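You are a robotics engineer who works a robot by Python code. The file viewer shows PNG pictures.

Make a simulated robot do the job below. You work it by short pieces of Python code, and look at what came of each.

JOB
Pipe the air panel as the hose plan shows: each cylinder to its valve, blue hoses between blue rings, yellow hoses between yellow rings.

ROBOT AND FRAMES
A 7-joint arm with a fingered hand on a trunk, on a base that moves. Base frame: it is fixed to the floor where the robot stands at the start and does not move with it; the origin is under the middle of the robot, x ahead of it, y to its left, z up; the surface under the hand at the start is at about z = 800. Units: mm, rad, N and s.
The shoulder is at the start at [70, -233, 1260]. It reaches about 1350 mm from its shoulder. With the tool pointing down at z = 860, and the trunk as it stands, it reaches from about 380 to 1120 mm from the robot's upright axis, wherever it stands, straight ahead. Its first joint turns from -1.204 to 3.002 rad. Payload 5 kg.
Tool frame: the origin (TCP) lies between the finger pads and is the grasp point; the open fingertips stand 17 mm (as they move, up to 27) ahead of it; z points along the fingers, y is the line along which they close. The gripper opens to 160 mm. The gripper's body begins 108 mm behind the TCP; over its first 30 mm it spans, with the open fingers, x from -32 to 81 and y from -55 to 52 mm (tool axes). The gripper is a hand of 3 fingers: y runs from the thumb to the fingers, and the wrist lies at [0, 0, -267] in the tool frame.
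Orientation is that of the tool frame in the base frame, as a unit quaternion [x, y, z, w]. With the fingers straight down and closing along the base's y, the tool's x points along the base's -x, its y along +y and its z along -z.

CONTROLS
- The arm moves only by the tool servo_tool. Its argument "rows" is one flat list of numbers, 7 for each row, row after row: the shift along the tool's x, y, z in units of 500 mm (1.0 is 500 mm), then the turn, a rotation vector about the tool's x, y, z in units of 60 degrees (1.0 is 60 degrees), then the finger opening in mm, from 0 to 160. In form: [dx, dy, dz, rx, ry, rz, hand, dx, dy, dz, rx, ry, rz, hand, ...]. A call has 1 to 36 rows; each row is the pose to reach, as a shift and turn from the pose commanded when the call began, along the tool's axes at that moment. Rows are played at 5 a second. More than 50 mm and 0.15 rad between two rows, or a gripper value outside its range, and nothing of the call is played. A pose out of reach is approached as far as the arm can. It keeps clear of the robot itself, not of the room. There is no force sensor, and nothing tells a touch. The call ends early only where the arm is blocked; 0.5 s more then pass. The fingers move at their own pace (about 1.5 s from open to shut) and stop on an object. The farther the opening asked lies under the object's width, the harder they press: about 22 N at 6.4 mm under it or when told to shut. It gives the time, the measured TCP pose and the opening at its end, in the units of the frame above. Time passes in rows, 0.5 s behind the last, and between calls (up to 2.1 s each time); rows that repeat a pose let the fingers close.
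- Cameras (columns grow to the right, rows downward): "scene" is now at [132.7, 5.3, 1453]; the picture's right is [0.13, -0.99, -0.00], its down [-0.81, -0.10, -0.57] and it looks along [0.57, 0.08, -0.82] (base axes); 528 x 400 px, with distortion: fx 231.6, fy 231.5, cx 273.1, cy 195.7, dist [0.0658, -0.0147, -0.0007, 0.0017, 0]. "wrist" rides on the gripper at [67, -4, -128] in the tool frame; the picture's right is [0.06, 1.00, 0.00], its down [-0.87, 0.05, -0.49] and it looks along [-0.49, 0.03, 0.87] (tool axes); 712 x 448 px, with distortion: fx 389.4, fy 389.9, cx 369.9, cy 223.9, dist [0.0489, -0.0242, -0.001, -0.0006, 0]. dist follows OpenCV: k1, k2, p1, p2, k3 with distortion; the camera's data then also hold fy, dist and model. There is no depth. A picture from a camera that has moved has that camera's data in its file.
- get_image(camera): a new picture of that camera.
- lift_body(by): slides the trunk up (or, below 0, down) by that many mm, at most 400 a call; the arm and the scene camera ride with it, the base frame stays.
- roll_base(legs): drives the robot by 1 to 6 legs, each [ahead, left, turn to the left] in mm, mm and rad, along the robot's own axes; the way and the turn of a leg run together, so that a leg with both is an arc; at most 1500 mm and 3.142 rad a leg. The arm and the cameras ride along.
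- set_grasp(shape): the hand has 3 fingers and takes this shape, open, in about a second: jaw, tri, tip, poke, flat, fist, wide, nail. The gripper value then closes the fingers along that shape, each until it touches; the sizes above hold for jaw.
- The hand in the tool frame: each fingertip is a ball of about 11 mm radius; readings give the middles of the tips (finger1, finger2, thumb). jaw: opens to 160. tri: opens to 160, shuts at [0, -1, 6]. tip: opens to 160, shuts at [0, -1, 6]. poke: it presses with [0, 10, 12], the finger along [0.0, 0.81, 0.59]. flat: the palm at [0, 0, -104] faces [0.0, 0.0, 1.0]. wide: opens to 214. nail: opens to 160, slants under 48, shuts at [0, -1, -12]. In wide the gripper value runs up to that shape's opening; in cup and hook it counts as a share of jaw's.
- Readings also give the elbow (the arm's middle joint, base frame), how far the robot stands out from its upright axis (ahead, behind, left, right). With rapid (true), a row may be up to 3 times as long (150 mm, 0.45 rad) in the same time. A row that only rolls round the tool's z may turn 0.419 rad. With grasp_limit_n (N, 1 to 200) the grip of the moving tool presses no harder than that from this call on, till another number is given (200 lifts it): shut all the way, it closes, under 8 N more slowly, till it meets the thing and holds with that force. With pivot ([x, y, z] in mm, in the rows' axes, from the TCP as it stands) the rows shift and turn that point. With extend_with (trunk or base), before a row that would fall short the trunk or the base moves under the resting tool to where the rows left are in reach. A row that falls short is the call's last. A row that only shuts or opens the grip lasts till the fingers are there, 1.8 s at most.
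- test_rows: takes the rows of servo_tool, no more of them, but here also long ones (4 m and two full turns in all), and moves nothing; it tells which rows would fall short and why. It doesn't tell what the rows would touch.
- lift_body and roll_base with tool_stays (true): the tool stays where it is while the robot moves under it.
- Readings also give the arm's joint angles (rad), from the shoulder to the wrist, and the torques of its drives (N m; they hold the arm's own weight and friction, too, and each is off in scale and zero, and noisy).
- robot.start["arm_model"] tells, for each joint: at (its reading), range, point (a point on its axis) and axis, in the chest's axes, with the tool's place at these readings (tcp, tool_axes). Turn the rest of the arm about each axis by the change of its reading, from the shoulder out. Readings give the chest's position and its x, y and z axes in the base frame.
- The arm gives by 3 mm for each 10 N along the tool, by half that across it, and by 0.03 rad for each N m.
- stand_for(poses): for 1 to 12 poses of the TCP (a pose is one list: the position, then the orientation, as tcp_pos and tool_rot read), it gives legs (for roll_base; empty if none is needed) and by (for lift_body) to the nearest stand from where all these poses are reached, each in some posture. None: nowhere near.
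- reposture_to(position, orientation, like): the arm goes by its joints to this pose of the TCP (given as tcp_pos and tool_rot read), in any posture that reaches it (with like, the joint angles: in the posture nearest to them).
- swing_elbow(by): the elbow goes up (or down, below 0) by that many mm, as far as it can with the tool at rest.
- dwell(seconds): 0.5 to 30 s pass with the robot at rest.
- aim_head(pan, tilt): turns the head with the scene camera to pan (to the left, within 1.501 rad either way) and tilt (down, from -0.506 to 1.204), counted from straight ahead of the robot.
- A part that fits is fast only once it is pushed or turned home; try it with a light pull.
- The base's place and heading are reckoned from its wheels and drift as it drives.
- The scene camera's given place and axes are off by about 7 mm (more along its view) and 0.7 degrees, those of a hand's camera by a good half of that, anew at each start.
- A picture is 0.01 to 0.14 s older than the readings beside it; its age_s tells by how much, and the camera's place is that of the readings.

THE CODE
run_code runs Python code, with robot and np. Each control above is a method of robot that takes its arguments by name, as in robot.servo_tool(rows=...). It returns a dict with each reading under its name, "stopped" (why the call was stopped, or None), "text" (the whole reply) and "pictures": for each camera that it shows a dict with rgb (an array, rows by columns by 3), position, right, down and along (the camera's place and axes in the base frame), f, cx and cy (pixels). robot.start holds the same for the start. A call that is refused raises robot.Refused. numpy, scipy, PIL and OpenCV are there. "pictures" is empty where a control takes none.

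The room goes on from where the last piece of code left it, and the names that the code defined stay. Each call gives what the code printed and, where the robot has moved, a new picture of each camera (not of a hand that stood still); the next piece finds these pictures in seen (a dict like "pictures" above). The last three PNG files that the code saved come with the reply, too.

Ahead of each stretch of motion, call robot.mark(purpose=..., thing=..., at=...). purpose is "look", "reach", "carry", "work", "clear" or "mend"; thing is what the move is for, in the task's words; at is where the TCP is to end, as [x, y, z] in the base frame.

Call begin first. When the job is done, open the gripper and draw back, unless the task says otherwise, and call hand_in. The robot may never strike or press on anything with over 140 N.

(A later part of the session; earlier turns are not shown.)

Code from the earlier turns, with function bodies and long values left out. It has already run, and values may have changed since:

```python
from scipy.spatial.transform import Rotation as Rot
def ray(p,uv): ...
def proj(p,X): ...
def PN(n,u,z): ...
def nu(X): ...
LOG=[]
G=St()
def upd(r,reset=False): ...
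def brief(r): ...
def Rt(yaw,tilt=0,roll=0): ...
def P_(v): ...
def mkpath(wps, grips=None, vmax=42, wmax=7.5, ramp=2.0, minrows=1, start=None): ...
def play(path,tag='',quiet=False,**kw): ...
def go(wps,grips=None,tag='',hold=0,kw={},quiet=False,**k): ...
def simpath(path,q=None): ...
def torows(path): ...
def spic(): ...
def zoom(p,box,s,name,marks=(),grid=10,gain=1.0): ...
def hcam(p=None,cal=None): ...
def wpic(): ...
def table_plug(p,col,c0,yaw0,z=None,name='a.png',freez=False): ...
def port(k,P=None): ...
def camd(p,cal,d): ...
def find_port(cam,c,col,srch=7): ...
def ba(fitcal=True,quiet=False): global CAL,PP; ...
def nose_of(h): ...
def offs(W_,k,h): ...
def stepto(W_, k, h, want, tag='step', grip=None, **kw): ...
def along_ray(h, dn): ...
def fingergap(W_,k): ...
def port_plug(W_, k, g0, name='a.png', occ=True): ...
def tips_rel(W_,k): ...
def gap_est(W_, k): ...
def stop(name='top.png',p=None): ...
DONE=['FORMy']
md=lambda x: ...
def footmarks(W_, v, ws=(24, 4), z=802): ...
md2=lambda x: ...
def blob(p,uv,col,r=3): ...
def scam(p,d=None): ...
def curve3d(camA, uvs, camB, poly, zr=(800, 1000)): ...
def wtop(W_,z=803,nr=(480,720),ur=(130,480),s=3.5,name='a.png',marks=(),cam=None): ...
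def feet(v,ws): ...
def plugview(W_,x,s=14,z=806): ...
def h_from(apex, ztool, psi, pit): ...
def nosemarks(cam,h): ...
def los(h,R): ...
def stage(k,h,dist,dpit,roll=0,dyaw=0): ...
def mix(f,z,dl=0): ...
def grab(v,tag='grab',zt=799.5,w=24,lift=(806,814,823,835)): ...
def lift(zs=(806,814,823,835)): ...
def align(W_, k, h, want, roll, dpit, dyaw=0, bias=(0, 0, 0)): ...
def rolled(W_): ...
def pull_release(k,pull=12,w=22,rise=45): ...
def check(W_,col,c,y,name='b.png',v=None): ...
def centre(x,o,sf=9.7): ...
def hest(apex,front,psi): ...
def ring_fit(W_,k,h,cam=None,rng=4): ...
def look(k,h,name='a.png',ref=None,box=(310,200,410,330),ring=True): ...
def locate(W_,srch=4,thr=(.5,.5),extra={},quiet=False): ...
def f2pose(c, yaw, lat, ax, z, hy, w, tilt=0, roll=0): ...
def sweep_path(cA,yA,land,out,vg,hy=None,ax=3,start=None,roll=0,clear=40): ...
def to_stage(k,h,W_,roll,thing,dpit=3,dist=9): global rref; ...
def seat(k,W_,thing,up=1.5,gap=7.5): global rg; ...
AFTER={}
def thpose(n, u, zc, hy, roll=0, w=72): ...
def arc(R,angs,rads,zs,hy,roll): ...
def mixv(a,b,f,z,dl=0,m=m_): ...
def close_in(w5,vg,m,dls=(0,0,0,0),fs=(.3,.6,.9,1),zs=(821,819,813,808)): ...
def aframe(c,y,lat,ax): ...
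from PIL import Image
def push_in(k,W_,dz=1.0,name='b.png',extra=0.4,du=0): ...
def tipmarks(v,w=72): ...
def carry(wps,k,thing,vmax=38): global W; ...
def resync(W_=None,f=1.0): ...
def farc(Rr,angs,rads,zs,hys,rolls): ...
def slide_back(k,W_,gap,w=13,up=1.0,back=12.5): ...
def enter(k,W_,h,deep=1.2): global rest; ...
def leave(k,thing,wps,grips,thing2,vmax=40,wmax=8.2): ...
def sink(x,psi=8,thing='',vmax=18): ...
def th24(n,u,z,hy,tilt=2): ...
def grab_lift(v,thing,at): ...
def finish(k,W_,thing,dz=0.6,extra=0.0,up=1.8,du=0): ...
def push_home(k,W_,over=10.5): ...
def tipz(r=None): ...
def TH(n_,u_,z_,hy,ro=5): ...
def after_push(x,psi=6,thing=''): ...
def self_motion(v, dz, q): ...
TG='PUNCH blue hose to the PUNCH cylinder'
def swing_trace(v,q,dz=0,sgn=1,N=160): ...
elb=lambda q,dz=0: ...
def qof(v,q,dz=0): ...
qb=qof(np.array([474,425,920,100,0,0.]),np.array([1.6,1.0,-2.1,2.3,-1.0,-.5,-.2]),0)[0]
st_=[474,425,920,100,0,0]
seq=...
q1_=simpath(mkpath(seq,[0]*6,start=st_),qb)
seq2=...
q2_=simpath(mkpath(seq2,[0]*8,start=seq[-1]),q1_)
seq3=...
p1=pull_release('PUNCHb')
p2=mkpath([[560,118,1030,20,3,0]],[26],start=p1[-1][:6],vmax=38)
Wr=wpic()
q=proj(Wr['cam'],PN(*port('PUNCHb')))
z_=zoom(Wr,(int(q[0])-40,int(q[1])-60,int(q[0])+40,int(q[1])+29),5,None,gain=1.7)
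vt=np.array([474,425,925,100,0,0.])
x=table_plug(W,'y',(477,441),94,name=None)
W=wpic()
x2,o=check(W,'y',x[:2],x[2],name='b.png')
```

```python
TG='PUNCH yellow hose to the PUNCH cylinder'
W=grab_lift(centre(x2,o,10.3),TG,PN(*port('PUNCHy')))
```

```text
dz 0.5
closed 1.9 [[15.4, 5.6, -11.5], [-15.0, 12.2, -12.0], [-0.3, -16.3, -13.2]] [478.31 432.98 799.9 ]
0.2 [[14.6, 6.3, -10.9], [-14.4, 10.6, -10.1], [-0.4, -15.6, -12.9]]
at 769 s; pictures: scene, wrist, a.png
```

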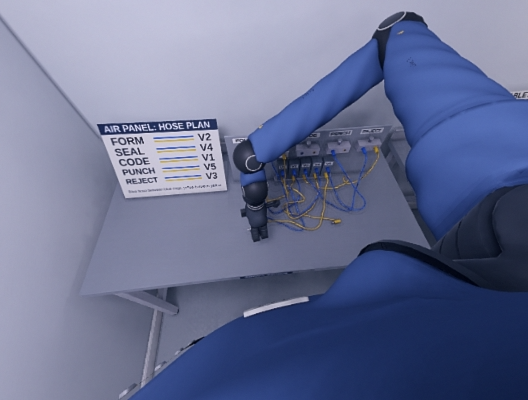

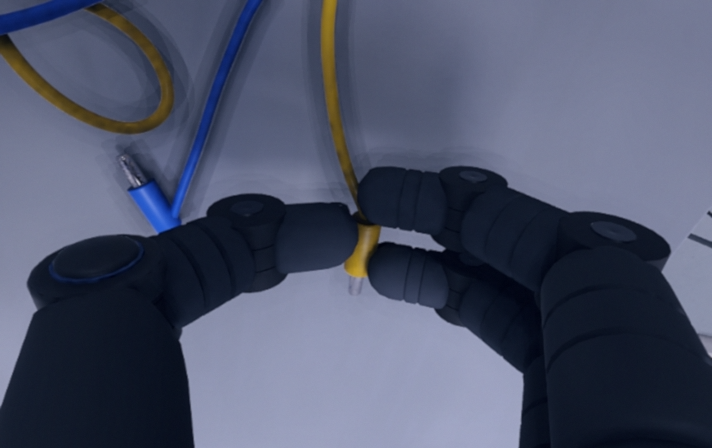

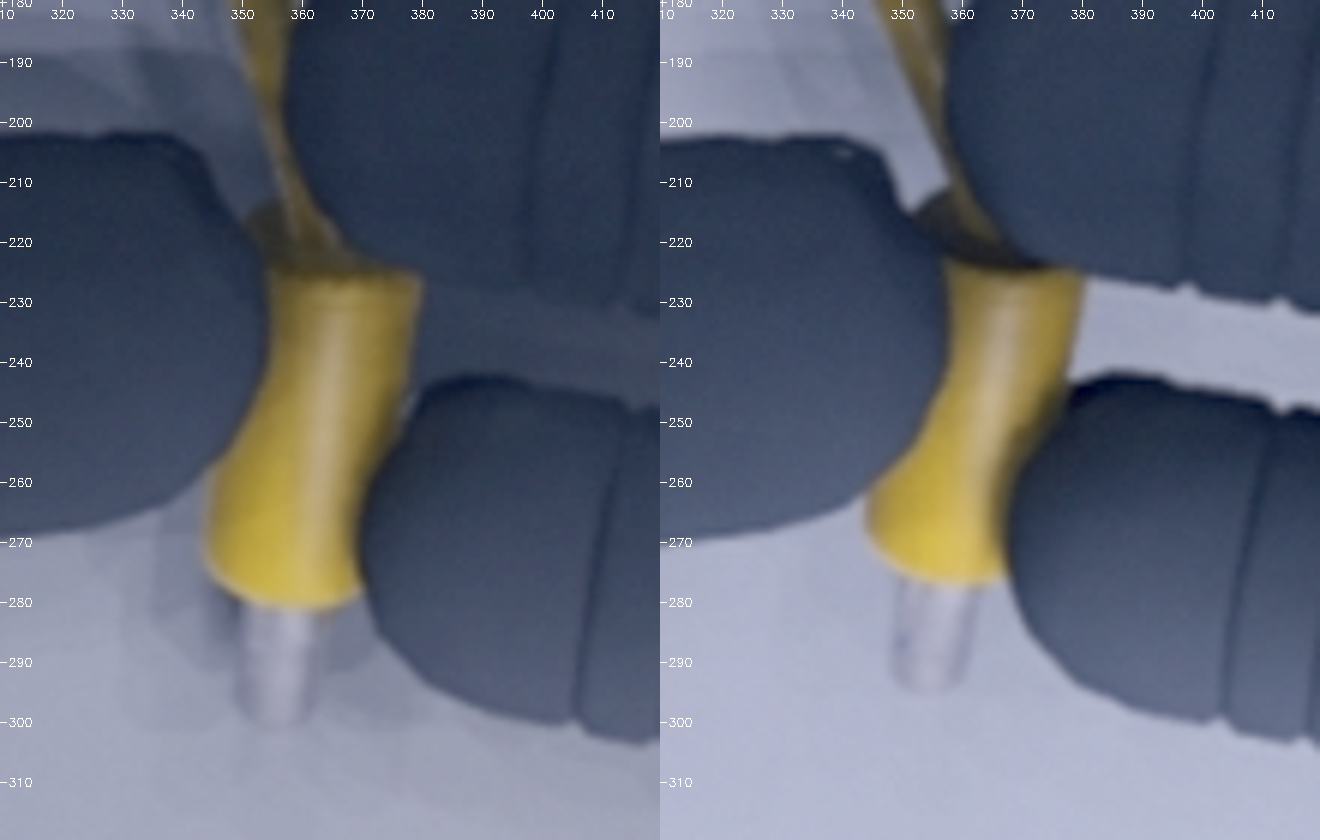

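```python
hc=hcam()
def onxt(uv,xx):
    o_,d_=ray(hc,uv);return o_+d_*(xx-o_[0])/d_[0]
for nm,uv,xx in [('th distal c',(244,209),13),('th distal l',(206,212),13),('th prox c',(97,259),17),('th prox l',(28,285),17),('th prox r',(168,268),17),('f1 distal c',(470,178),27),('f1 distal r',(507,184),27),('f1 prox c',(612,231),30),('f1 prox r',(670,248),30)]:
    print(nm,onxt(uv,xx).round(1))
k='PUNCHy';h=hest((354.2,295.3),277.3,4.5);print(h)
print(port('REJECTb'),port('PUNCHy'),port('PUNCHb'))
```

```text
th distal c [ 13.  -39.2 -22.6]
th distal l [ 13.  -49.7 -25.9]
th prox c [ 17.  -61.3 -58.1]
th prox l [ 17.  -68.8 -68. ]
th prox r [ 17.  -45.  -60.2]
f1 distal c [ 27.   30.1 -20.7]
f1 distal r [ 27.   40.5 -23.9]
f1 prox c [ 30.   53.4 -55.7]
f1 prox r [ 30.   62.2 -61.9]
[-7.68 -1.39 -5.52  4.5   6.  ]
[711.06  -6.1  987.68] [710.02  65.89 987.68] [709.33 113.89 987.68]
at 769 s; pictures: none, as the robot has not moved
```

```python
RL=12.3
vs=stage(k,h,50,3,roll=RL);print(vs)
carry([[470,340,900,82,1,0],[510,195,985,42,2,3],[582,85,1032,12,6,8],list(vs)],k,TG,vmax=36)
S=spic();wtop(S,804,(300,780),(-230,560),1.5,'top.png',cam=scam(S))
```

```text
[ 641.53   57.06 1012.17    6.01   10.01   11.54]
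  ok [ 1.53  1.61 -1.77  2.15 -1.11 -0.1   0.75] elbow [ 302.38 -324.87 1445.61]
17 every row is in reach
fingertips at the last pose, as now bent (base frame): [[609.0, -149.0, 1021.0], [639.0, -152.0, 1028.0], [618.0, -173.0, 1022.0]]
t 773.1 nuz [ 641.05   56.57 1011.9 ] ytr [ 6.15  9.59 11.53] w 0.1 tips [[14.6, 6.3, -10.9], [-14.7, 12.5, -11.8], [-0.5, -14.0, -14.2]] stopped None
   q [1.756, 1.609, -1.962, 2.166, -1.143, -0.099, 0.761] tau [13.45, -4.42, 18.74, -4.5, 0.95, 0.49, -0.29] elbow [ 299.24 -322.   1439.3 ] trunk [-843.0, 97.0]
   err nuz [-0.47 -0.49 -0.27] ang [ 0.14 -0.42 -0.01]
nose - port [-36.42 -10.8   30.4 ] plug yaw,pitch 0.3 2.9
  cmd-true [0.76 0.52 1.78] w 0.1 [[14.6, 6.3, -10.9], [-14.7, 12.5, -11.8], [-0.5, -14.0, -14.2]] F
at 774 s; pictures: scene, wrist, a.png, top.png
```

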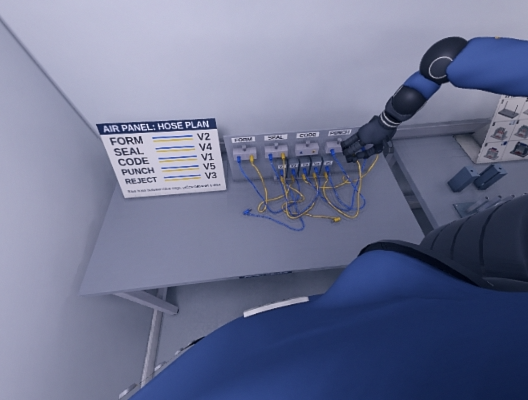

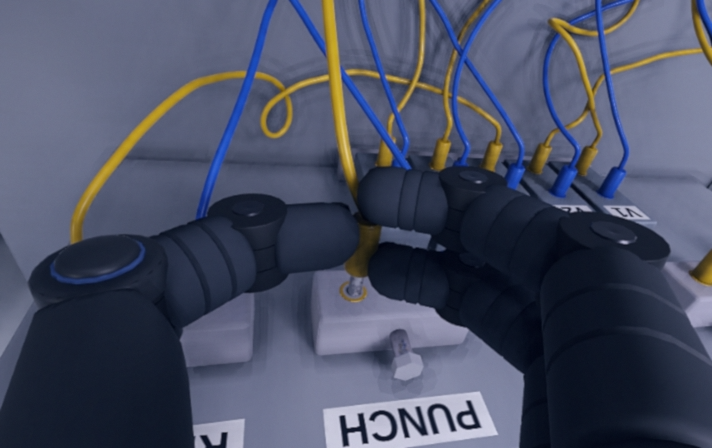

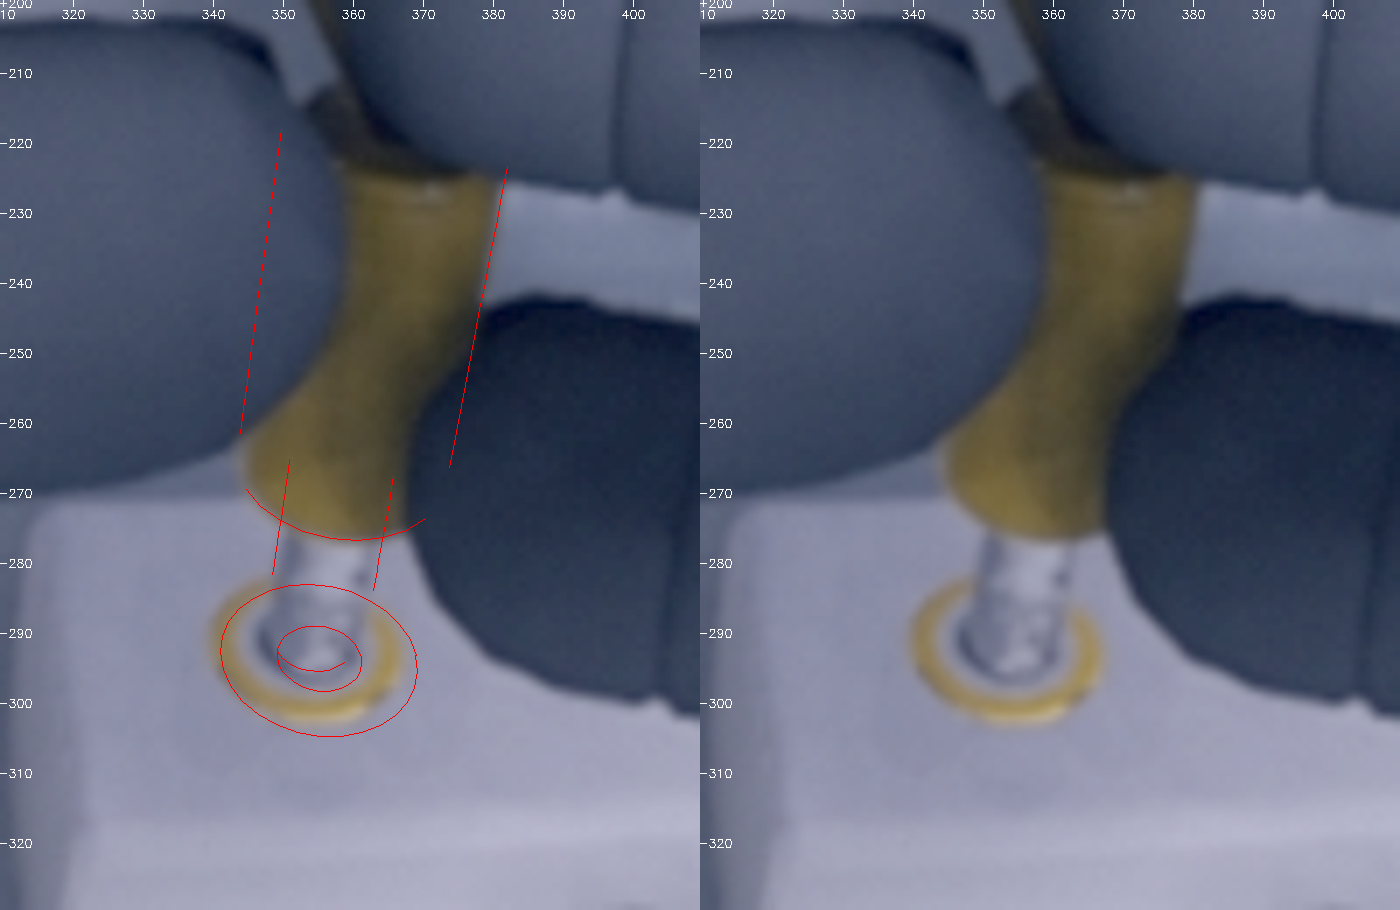

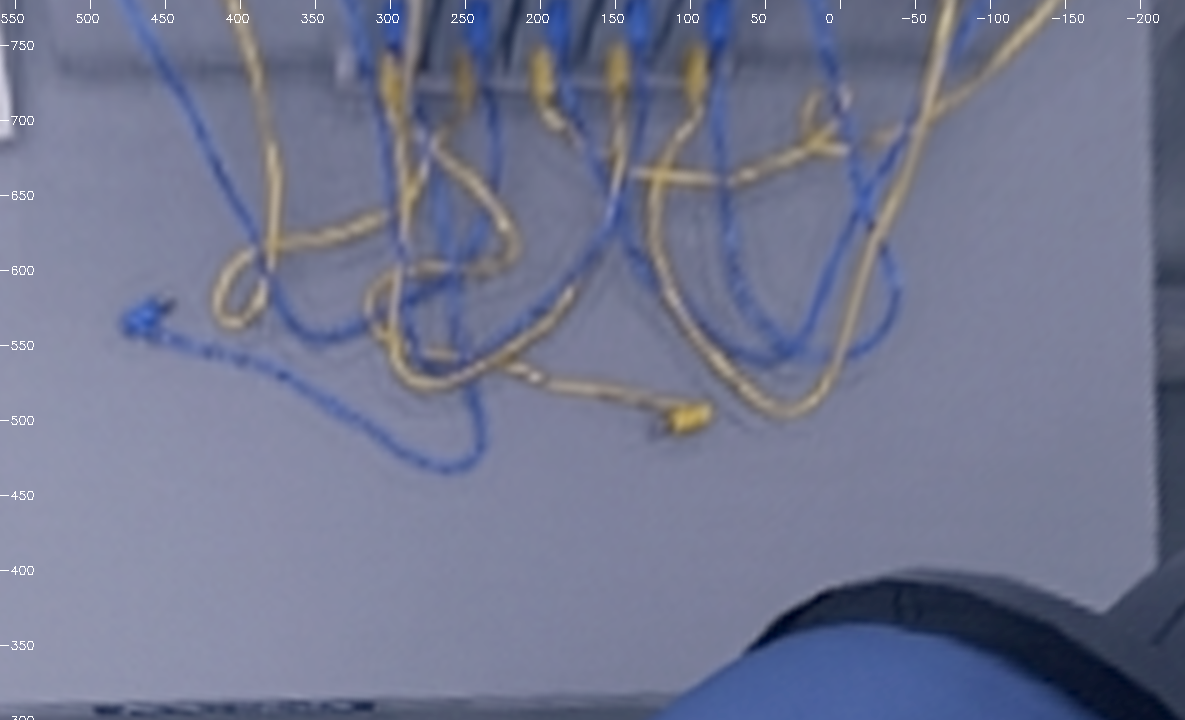

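```python
h=hest((354.0,296.2),277.0,4.5);print(h)
W=look(k,h,None)
W=to_stage(k,h,W,RL,TG,dpit=3)
```

```text
[-7.36 -1.45 -5.61  4.5   4.08]
  ring shift [-1.8 -2. ] score 72.5 n 45
nose - port [-35.79  -9.89  32.58] plug yaw,pitch -0.1 4.9
  cmd-true [-0.26 -0.67  0.5 ] w 0.1 [[14.6, 6.3, -10.9], [-14.7, 12.5, -11.8], [-0.5, -14.0, -14.2]] F 
  ring shift [ 1.  -2.2] score 51.4 n 53
nose - port [-5.26 -3.55  5.91] plug yaw,pitch -0.2 2.9
  cmd-true [-1.    1.48  0.19] w 0.1 [[14.6, 6.3, -10.9], [-14.7, 12.5, -11.8], [-0.5, -14.0, -14.2]] F
at 776 s; pictures: scene, wrist, a.png
```

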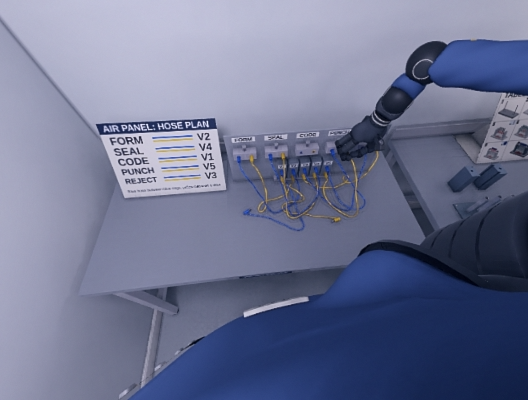

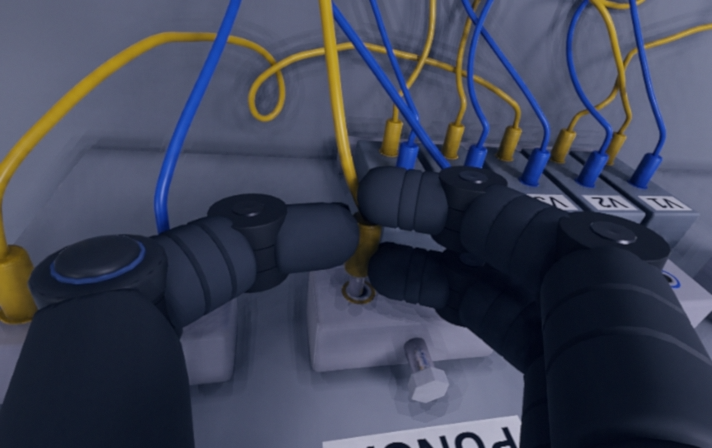

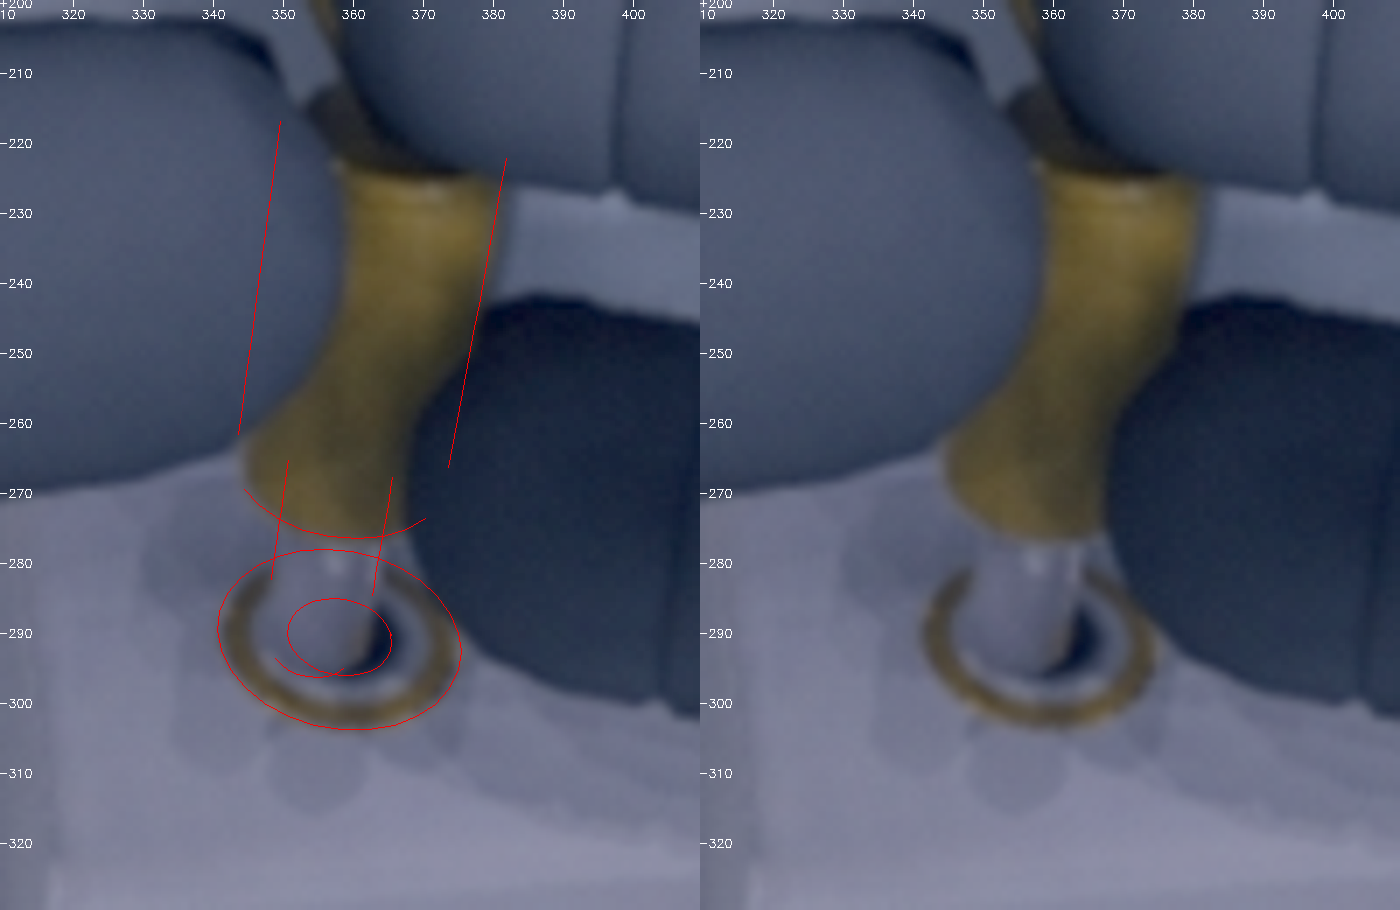

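```python
W=enter(k,W,h,deep=0.4)
```

```text
locate ['CODEb'] [ 0.59 -0.61  0.08 -0.1  -0.16 -0.39] rms 0.31
locate ['CODEb'] [ 0.59 -0.61  0.08 -0.1  -0.16 -0.39] rms 0.31
  ring shift [-1.   0.4] score 52.5 n 55
nose - port [ 0.57  1.61 -0.56] plug yaw,pitch -0.2 3.0
  cmd-true [-0.29 -0.04  0.5 ] w 0.2 [[14.6, 6.3, -10.9], [-14.7, 10.8, -12.4], [-0.5, -14.0, -14.2]] F [0.82 2.03 0.05]
  tips to face [38.4, 10.1, 20.8]
at 777 s; pictures: scene, wrist, a.png
```

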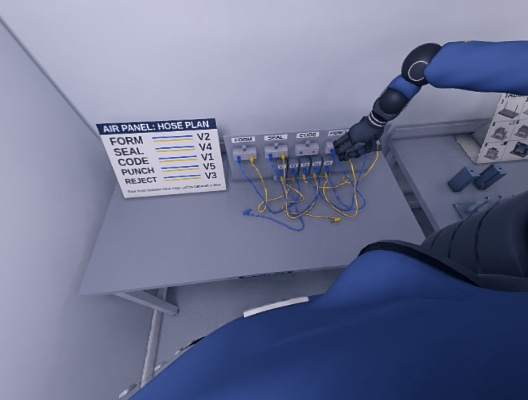

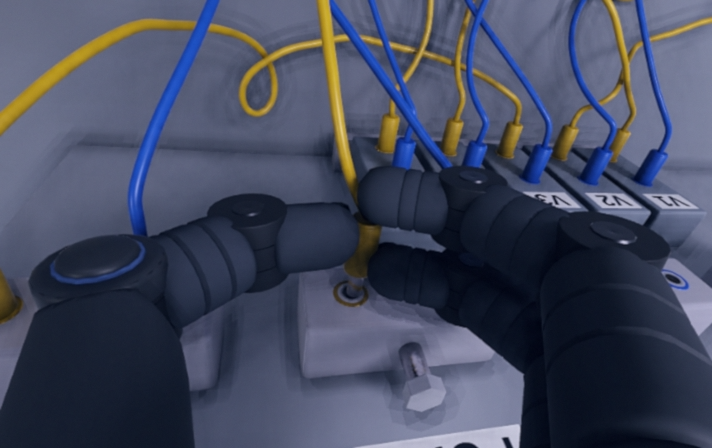

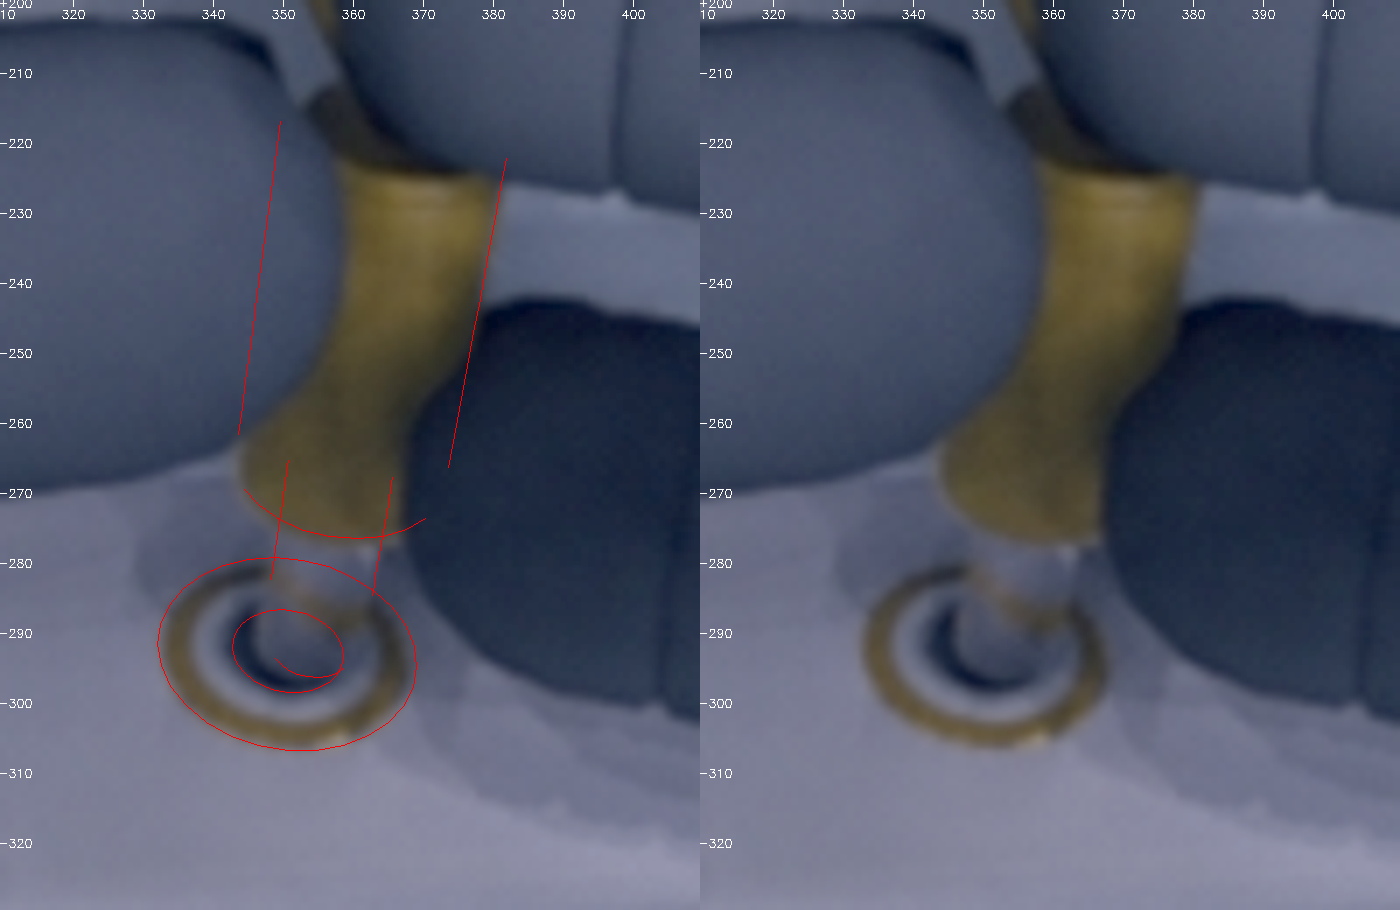

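```python
W=finish(k,W,TG,dz=0.9,extra=-0.5,du=-1.7)
```

```text
tips rel port [[-48.5, 6.1, 1.8], [-20.2, 12.3, 8.2], [-31.9, -13.3, 2.9]]
push in 11.0
locate ['CODEb'] [ 0.68 -0.15  0.8   0.19 -0.39 -0.26] rms 0.37
locate ['CODEb'] [ 0.68 -0.15  0.8   0.19 -0.39 -0.26] rms 0.37
  ring shift [-0.4  0. ] score 26.7 n 5
nose - port [10.35 -1.49  0.53] plug yaw,pitch -0.2 2.9
  cmd-true [0.93 1.16 0.23] w 0.2 [[14.6, 6.3, -10.9], [-15.4, 12.4, -12.4], [-0.5, -14.0, -14.2]] F [-7.31 -0.57  2.49]
gap 6.0
  tips rel port [[-38.7, 3.0, 3.0], [-9.9, 10.8, 9.8], [-22.1, -16.4, 4.0]]
  tips rel port [[-38.7, 3.0, 3.0], [-9.9, 10.8, 9.8], [-22.1, -16.4, 4.0]]
hole px [361.  273.2] sleeve front 272
  tips rel port [[-38.7, 3.0, 3.0], [-9.9, 10.8, 9.8], [-22.1, -16.4, 4.0]]
slide -22.1 0.7 -5.2 yaw 0.0 spring 1.2
nose - port [-9.95 -0.8  -3.3 ] plug yaw,pitch -0.2 3.0
  cmd-true [-0.86  2.26 -0.8 ] w 12.4 [[15.1, 16.4, -11.1], [-15.7, 17.4, -12.0], [-0.2, -18.3, -13.3]] F [-2.16  0.26  3.25]
PUNCHy gap [ 3.61 -0.46  6.73 -1.59 -0.41] rms 1.27 n 32
  tips rel port [[-60.5, 13.4, 1.3], [-30.3, 16.4, 6.6], [-42.2, -19.7, -1.7]]
  tips rel port [[-60.5, 13.4, 1.3], [-30.3, 16.4, 6.6], [-42.2, -19.7, -1.7]]
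push 18.3
locate ['CODEb'] [-0.22  0.34  0.11  0.12  0.01  0.2 ] rms 0.15
locate ['CODEb'] [-0.22  0.34  0.11  0.12  0.01  0.2 ] rms 0.15
nose - port [ 0.47  0.68 -3.87] plug yaw,pitch -0.0 2.9
  cmd-true [7.04 0.81 0.05] w 0.0 [[15.3, 6.9, -10.9], [-14.2, 11.5, -11.5], [-0.3, -8.3, -13.6]] F [-17.96   4.88  -2.82]
-1.5
  tips rel port [[-49.4, 5.6, -1.5], [-20.8, 12.2, 4.1], [-32.7, -8.6, 0.2]]
at 782 s; pictures: scene, wrist, c.png, b.png, a.png
```

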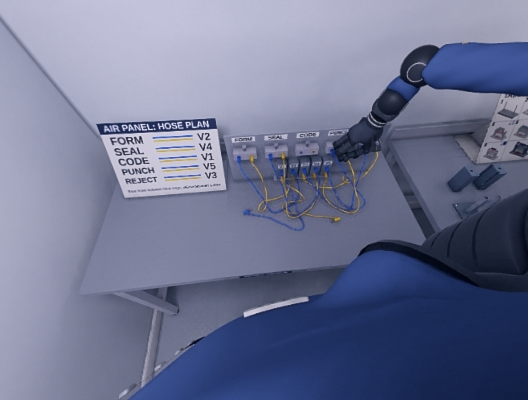

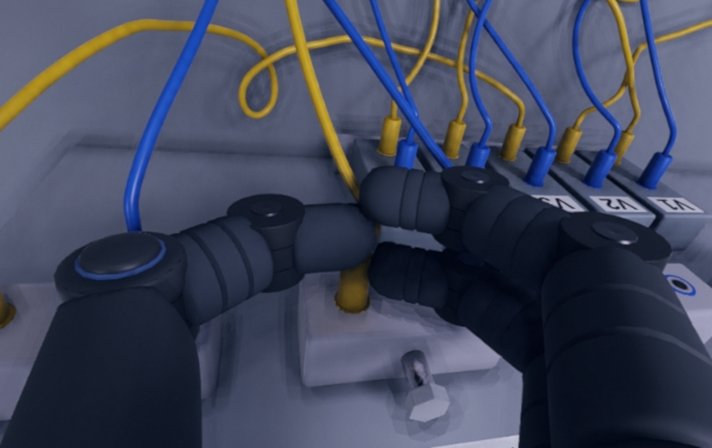

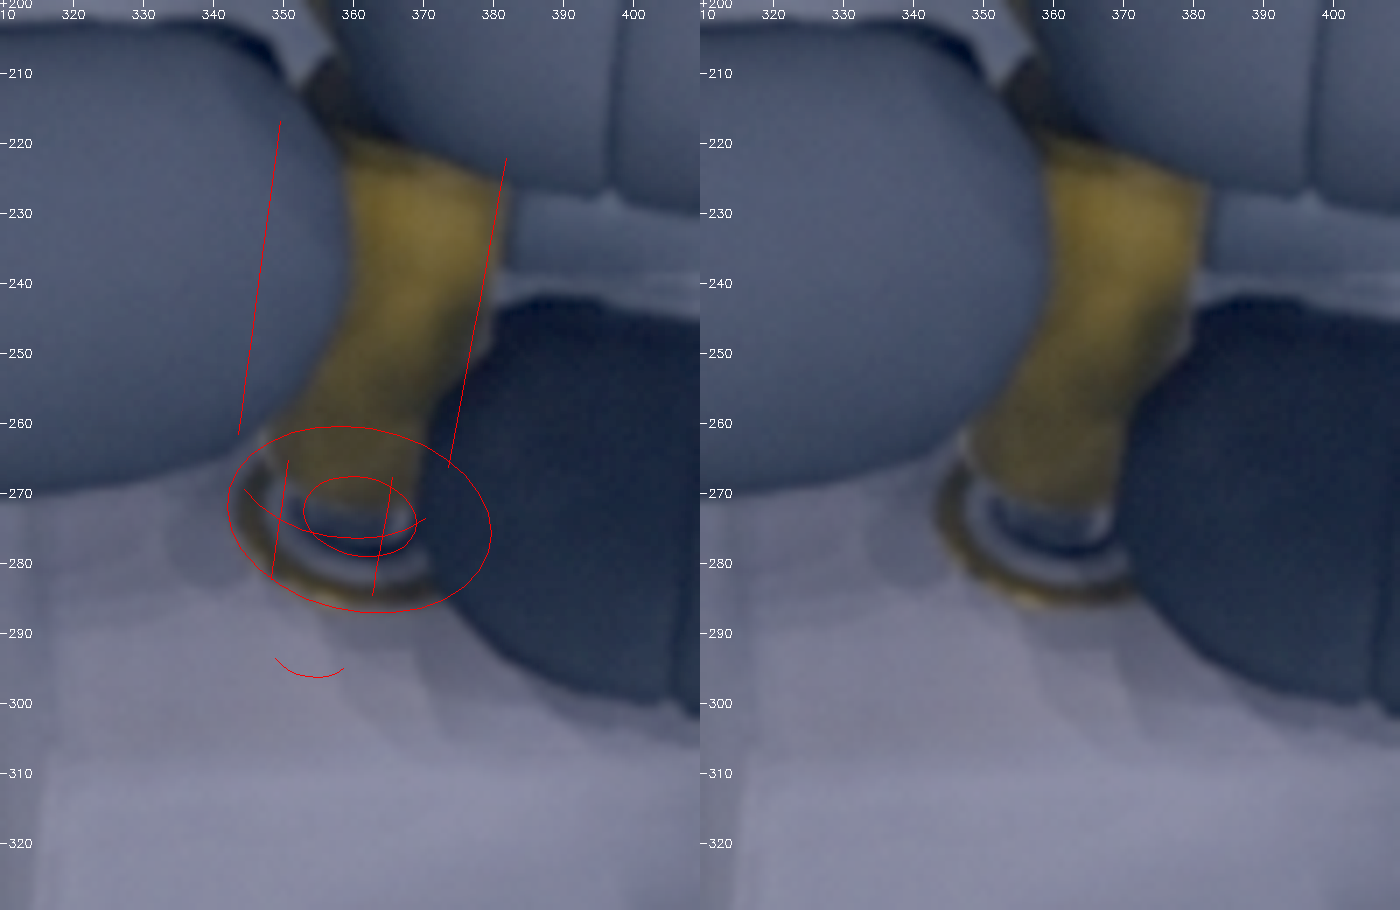

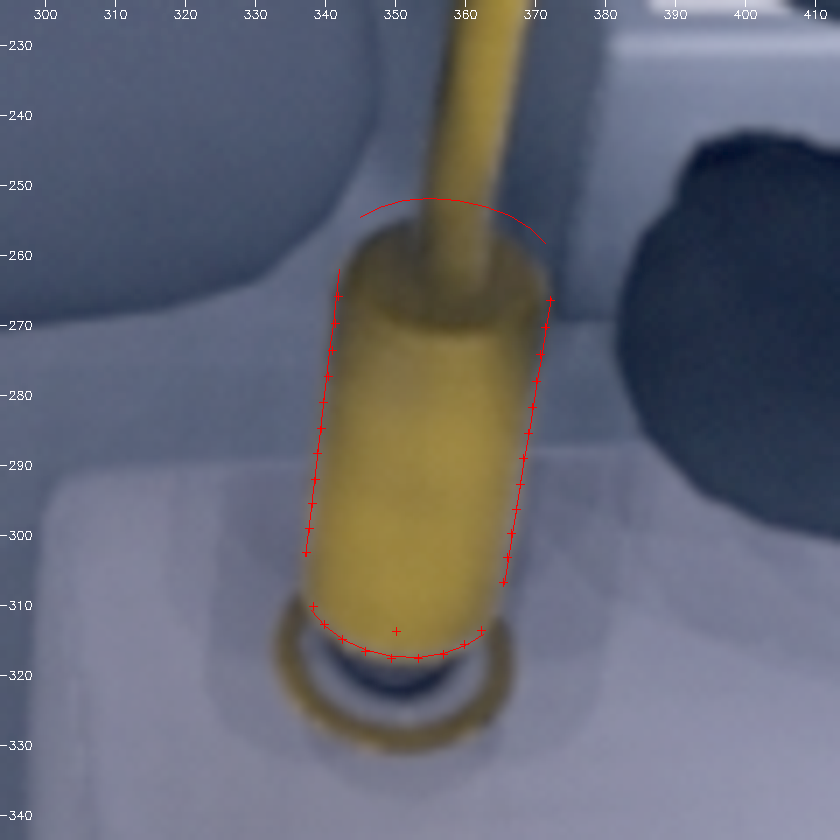

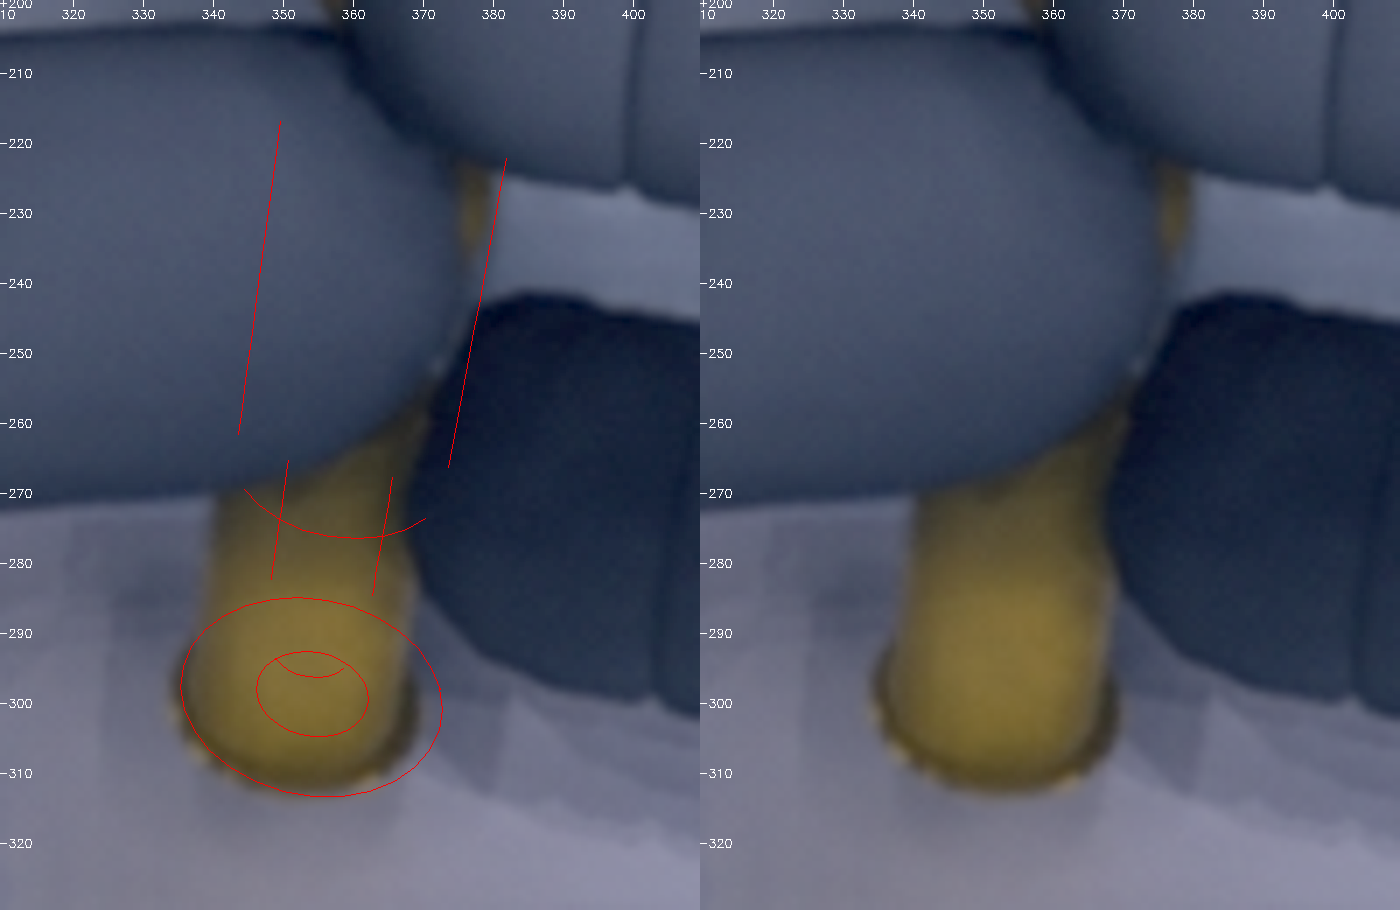

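```python
DONE.append('PUNCHy')
wps=[[570,95,1020,-15,3,6],[495,118,955,-58,0,0],[464,128,872,-90,0,-4]]
p1=pull_release('PUNCHy');p2=mkpath(wps,[30,55,72],start=p1[-1][:6],vmax=40,wmax=8.2);simpath(np.vstack([p1,p2]))
t=robot.test_rows(rows=torows(np.vstack([p1,p2])))['text'];print(t[:300])
if t.startswith('every'):
    r0=leave('PUNCHy',TG,wps,[30,55,72],'loose plug of the CODE yellow hose')
    W=wpic();wtop(W,805,(400,620),(10,260),4.6,'b.png')
```

```text
ok [ 1.2   1.35 -1.78  2.31 -1.21 -0.37  2.8 ] elbow [ 414.3  -263.38 1383.88]
every row is in reach
fingertips at the last pose, as now bent (base frame): [[492.0, -20.0, 883.0], [486.0, -50.0, 882.0], [473.0, -29.0, 886.0]]
15
  ok [ 1.2   1.35 -1.78  2.31 -1.21 -0.37  2.8 ] elbow [ 414.3  -263.38 1383.88]
gap after 0.9
t 787.7 nuz [464.5 126.6 873.5] ytr [-90.12   0.24  -3.82] w 72.2 tips [[14.6, 47.4, 5.9], [-13.9, 47.2, 7.4], [-0.1, -47.6, 4.9]] stopped None
   q [1.354, 1.342, -1.953, 2.33, -1.18, -0.375, 2.82] tau [18.53, 10.47, 12.96, -0.59, 0.4, 0.39, -0.4] elbow [ 425.59 -256.4  1397.9 ] trunk [-840.0, 100.0]
   err nuz [ 0.5 -1.4  1.5] ang [-0.12  0.24  0.18]
at 788 s; pictures: scene, wrist, a.png, b.png
```

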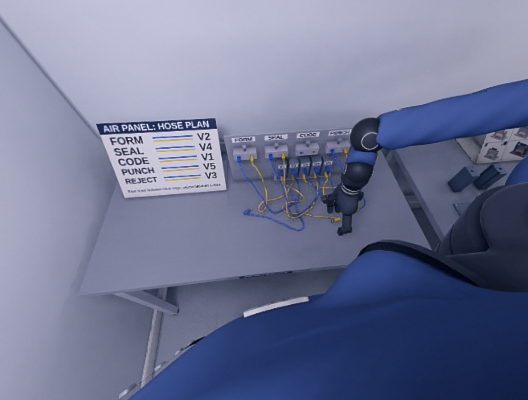

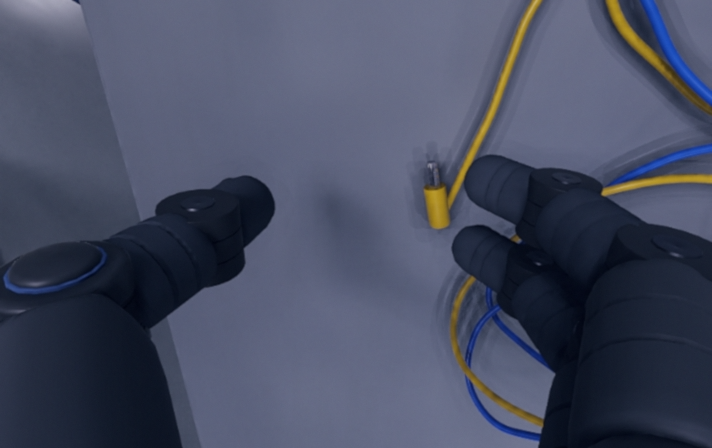

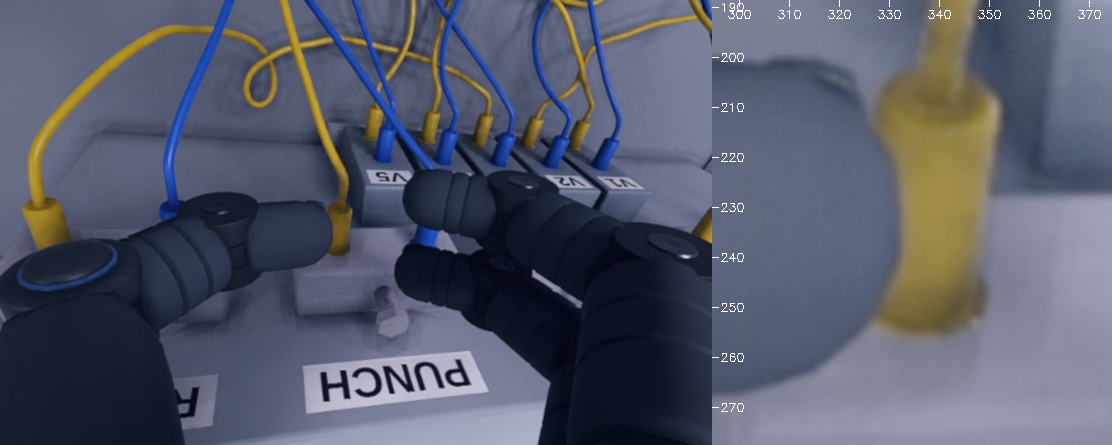

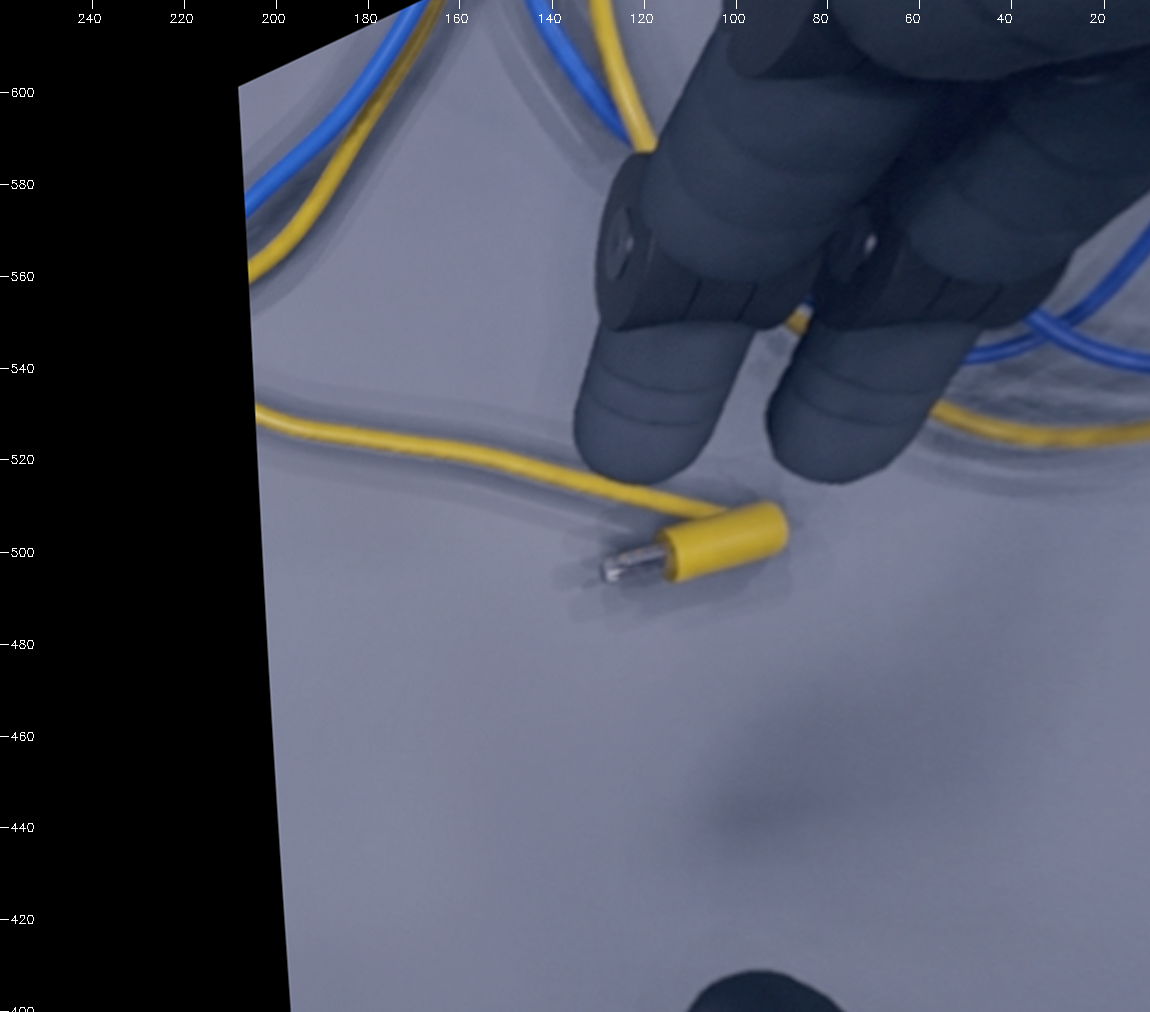

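```python
Rr=np.array([505.5,91.]);
def F2(n_,u_,zc,hy,roll=-5,tilt=0):
    return np.array([*nu(PN(n_,u_,zc)-Rt(hy,tilt,roll)@np.array([-14.5,47.2,6.6])),hy,tilt,roll])
def f2arc(Rr,angs,rads,zs,hys): return [F2(Rr[0]+r_*np.cos(np.radians(a)),Rr[1]+r_*np.sin(np.radians(a)),z_,hy,-5,-3) for a,r_,z_,hy in zip(angs,rads,zs,hys)]
wl=f2arc(Rr,[88,88.5],[48,44],[832,814.2],[-90,-90])
robot.mark(purpose='work',thing='turn the loose plug of the CODE yellow hose into line',at=list(P_(wl[-1])))
r=go(wl,[72,72],'land',vmax=18);t=tipz();print(t.round(1))
offf=np.array([*(Rr+44*np.array([np.cos(np.radians(88.5)),np.sin(np.radians(88.5))])),814.2])-t[1];print(offf)
W=wpic();wtop(W,805,(430,590),(20,210),6,'b.png')
```

```text
t 789.2 nuz [460.48 148.5  826.2 ] ytr [-89.67  -2.78  -5.06] w 72.2 tips [[14.9, 46.1, 6.2], [-13.9, 47.2, 7.4], [-0.1, -47.6, 4.9]] stopped None
   q [1.265, 1.299, -1.962, 2.262, -1.049, -0.389, 2.749] tau [19.71, 12.63, 13.94, 1.96, 0.4, 0.57, -0.26] elbow [ 441.52 -243.76 1380.5 ] trunk [-840.0, 100.0]
   err nuz [ 0.21 -0.62  0.56] ang [ 0.33  0.22 -0.06]
[[505.8 163.9 816.7]
 [506.9 135.2 814. ]
 [412.6 148.4 825.5]]
[-0.21 -0.25  0.2 ]
at 789 s; pictures: scene, wrist, b.png
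```

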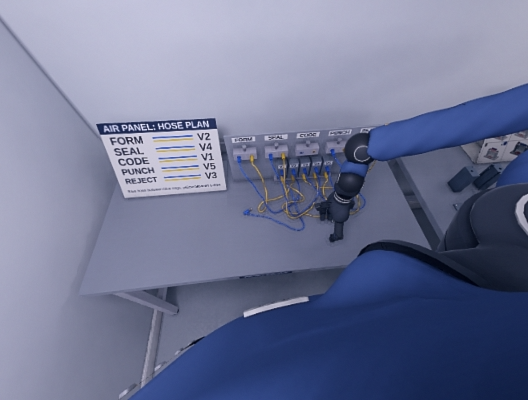

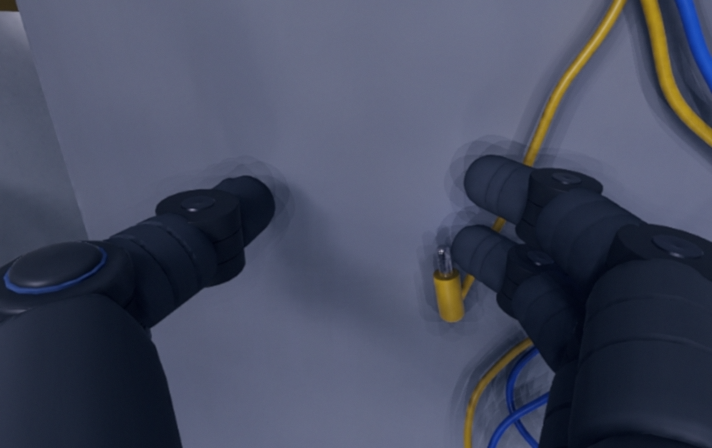

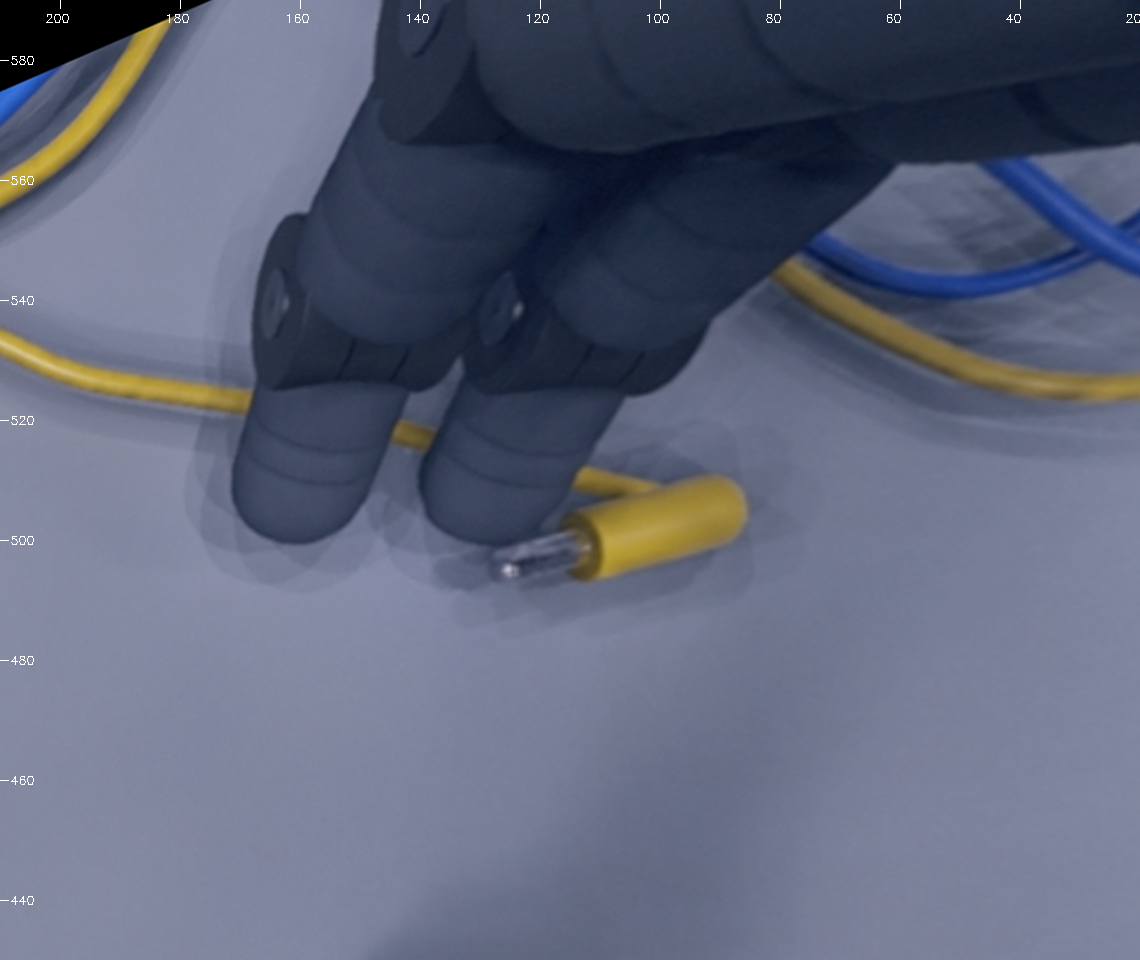

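```python
Rr=np.array([506,89.5])
angs=[89,98,115,135,155,175,195,212,224];rads=[34,30,28,27,27,27,27,27,27]
wl=f2arc(Rr,angs,rads,[814.4]*9,[-90]*9)
r=go(wl,[72]*9,'swing',vmax=10,ramp=1);print(tipz().round(1))
W=wpic();wtop(W,805,(430,590),(0,190),6,'b.png');S=spic();zoom(S,(300,190,370,240),12,'a.png',gain=1.2)
```

```text
t 791.5 nuz [440.56  84.38 825.6 ] ytr [-89.67  -2.71  -4.97] w 72.1 tips [[14.9, 46.1, 6.2], [-13.9, 47.2, 7.4], [-0.1, -47.6, 4.9]] stopped None
   q [1.222, 1.442, -1.955, 2.269, -1.004, -0.386, 2.597] tau [14.12, 12.91, 11.24, 0.91, 0.01, 0.81, -0.33] elbow [ 372.85 -287.68 1399.1 ] trunk [-840.0, 100.0]
   err nuz [ 0.36 -0.5  -0.24] ang [0.33 0.29 0.03]
[[485.9  99.8 816.1]
 [487.   71.1 813.5]
 [392.7  84.2 824.8]]
at 791 s; pictures: scene, wrist, b.png, a.png
```

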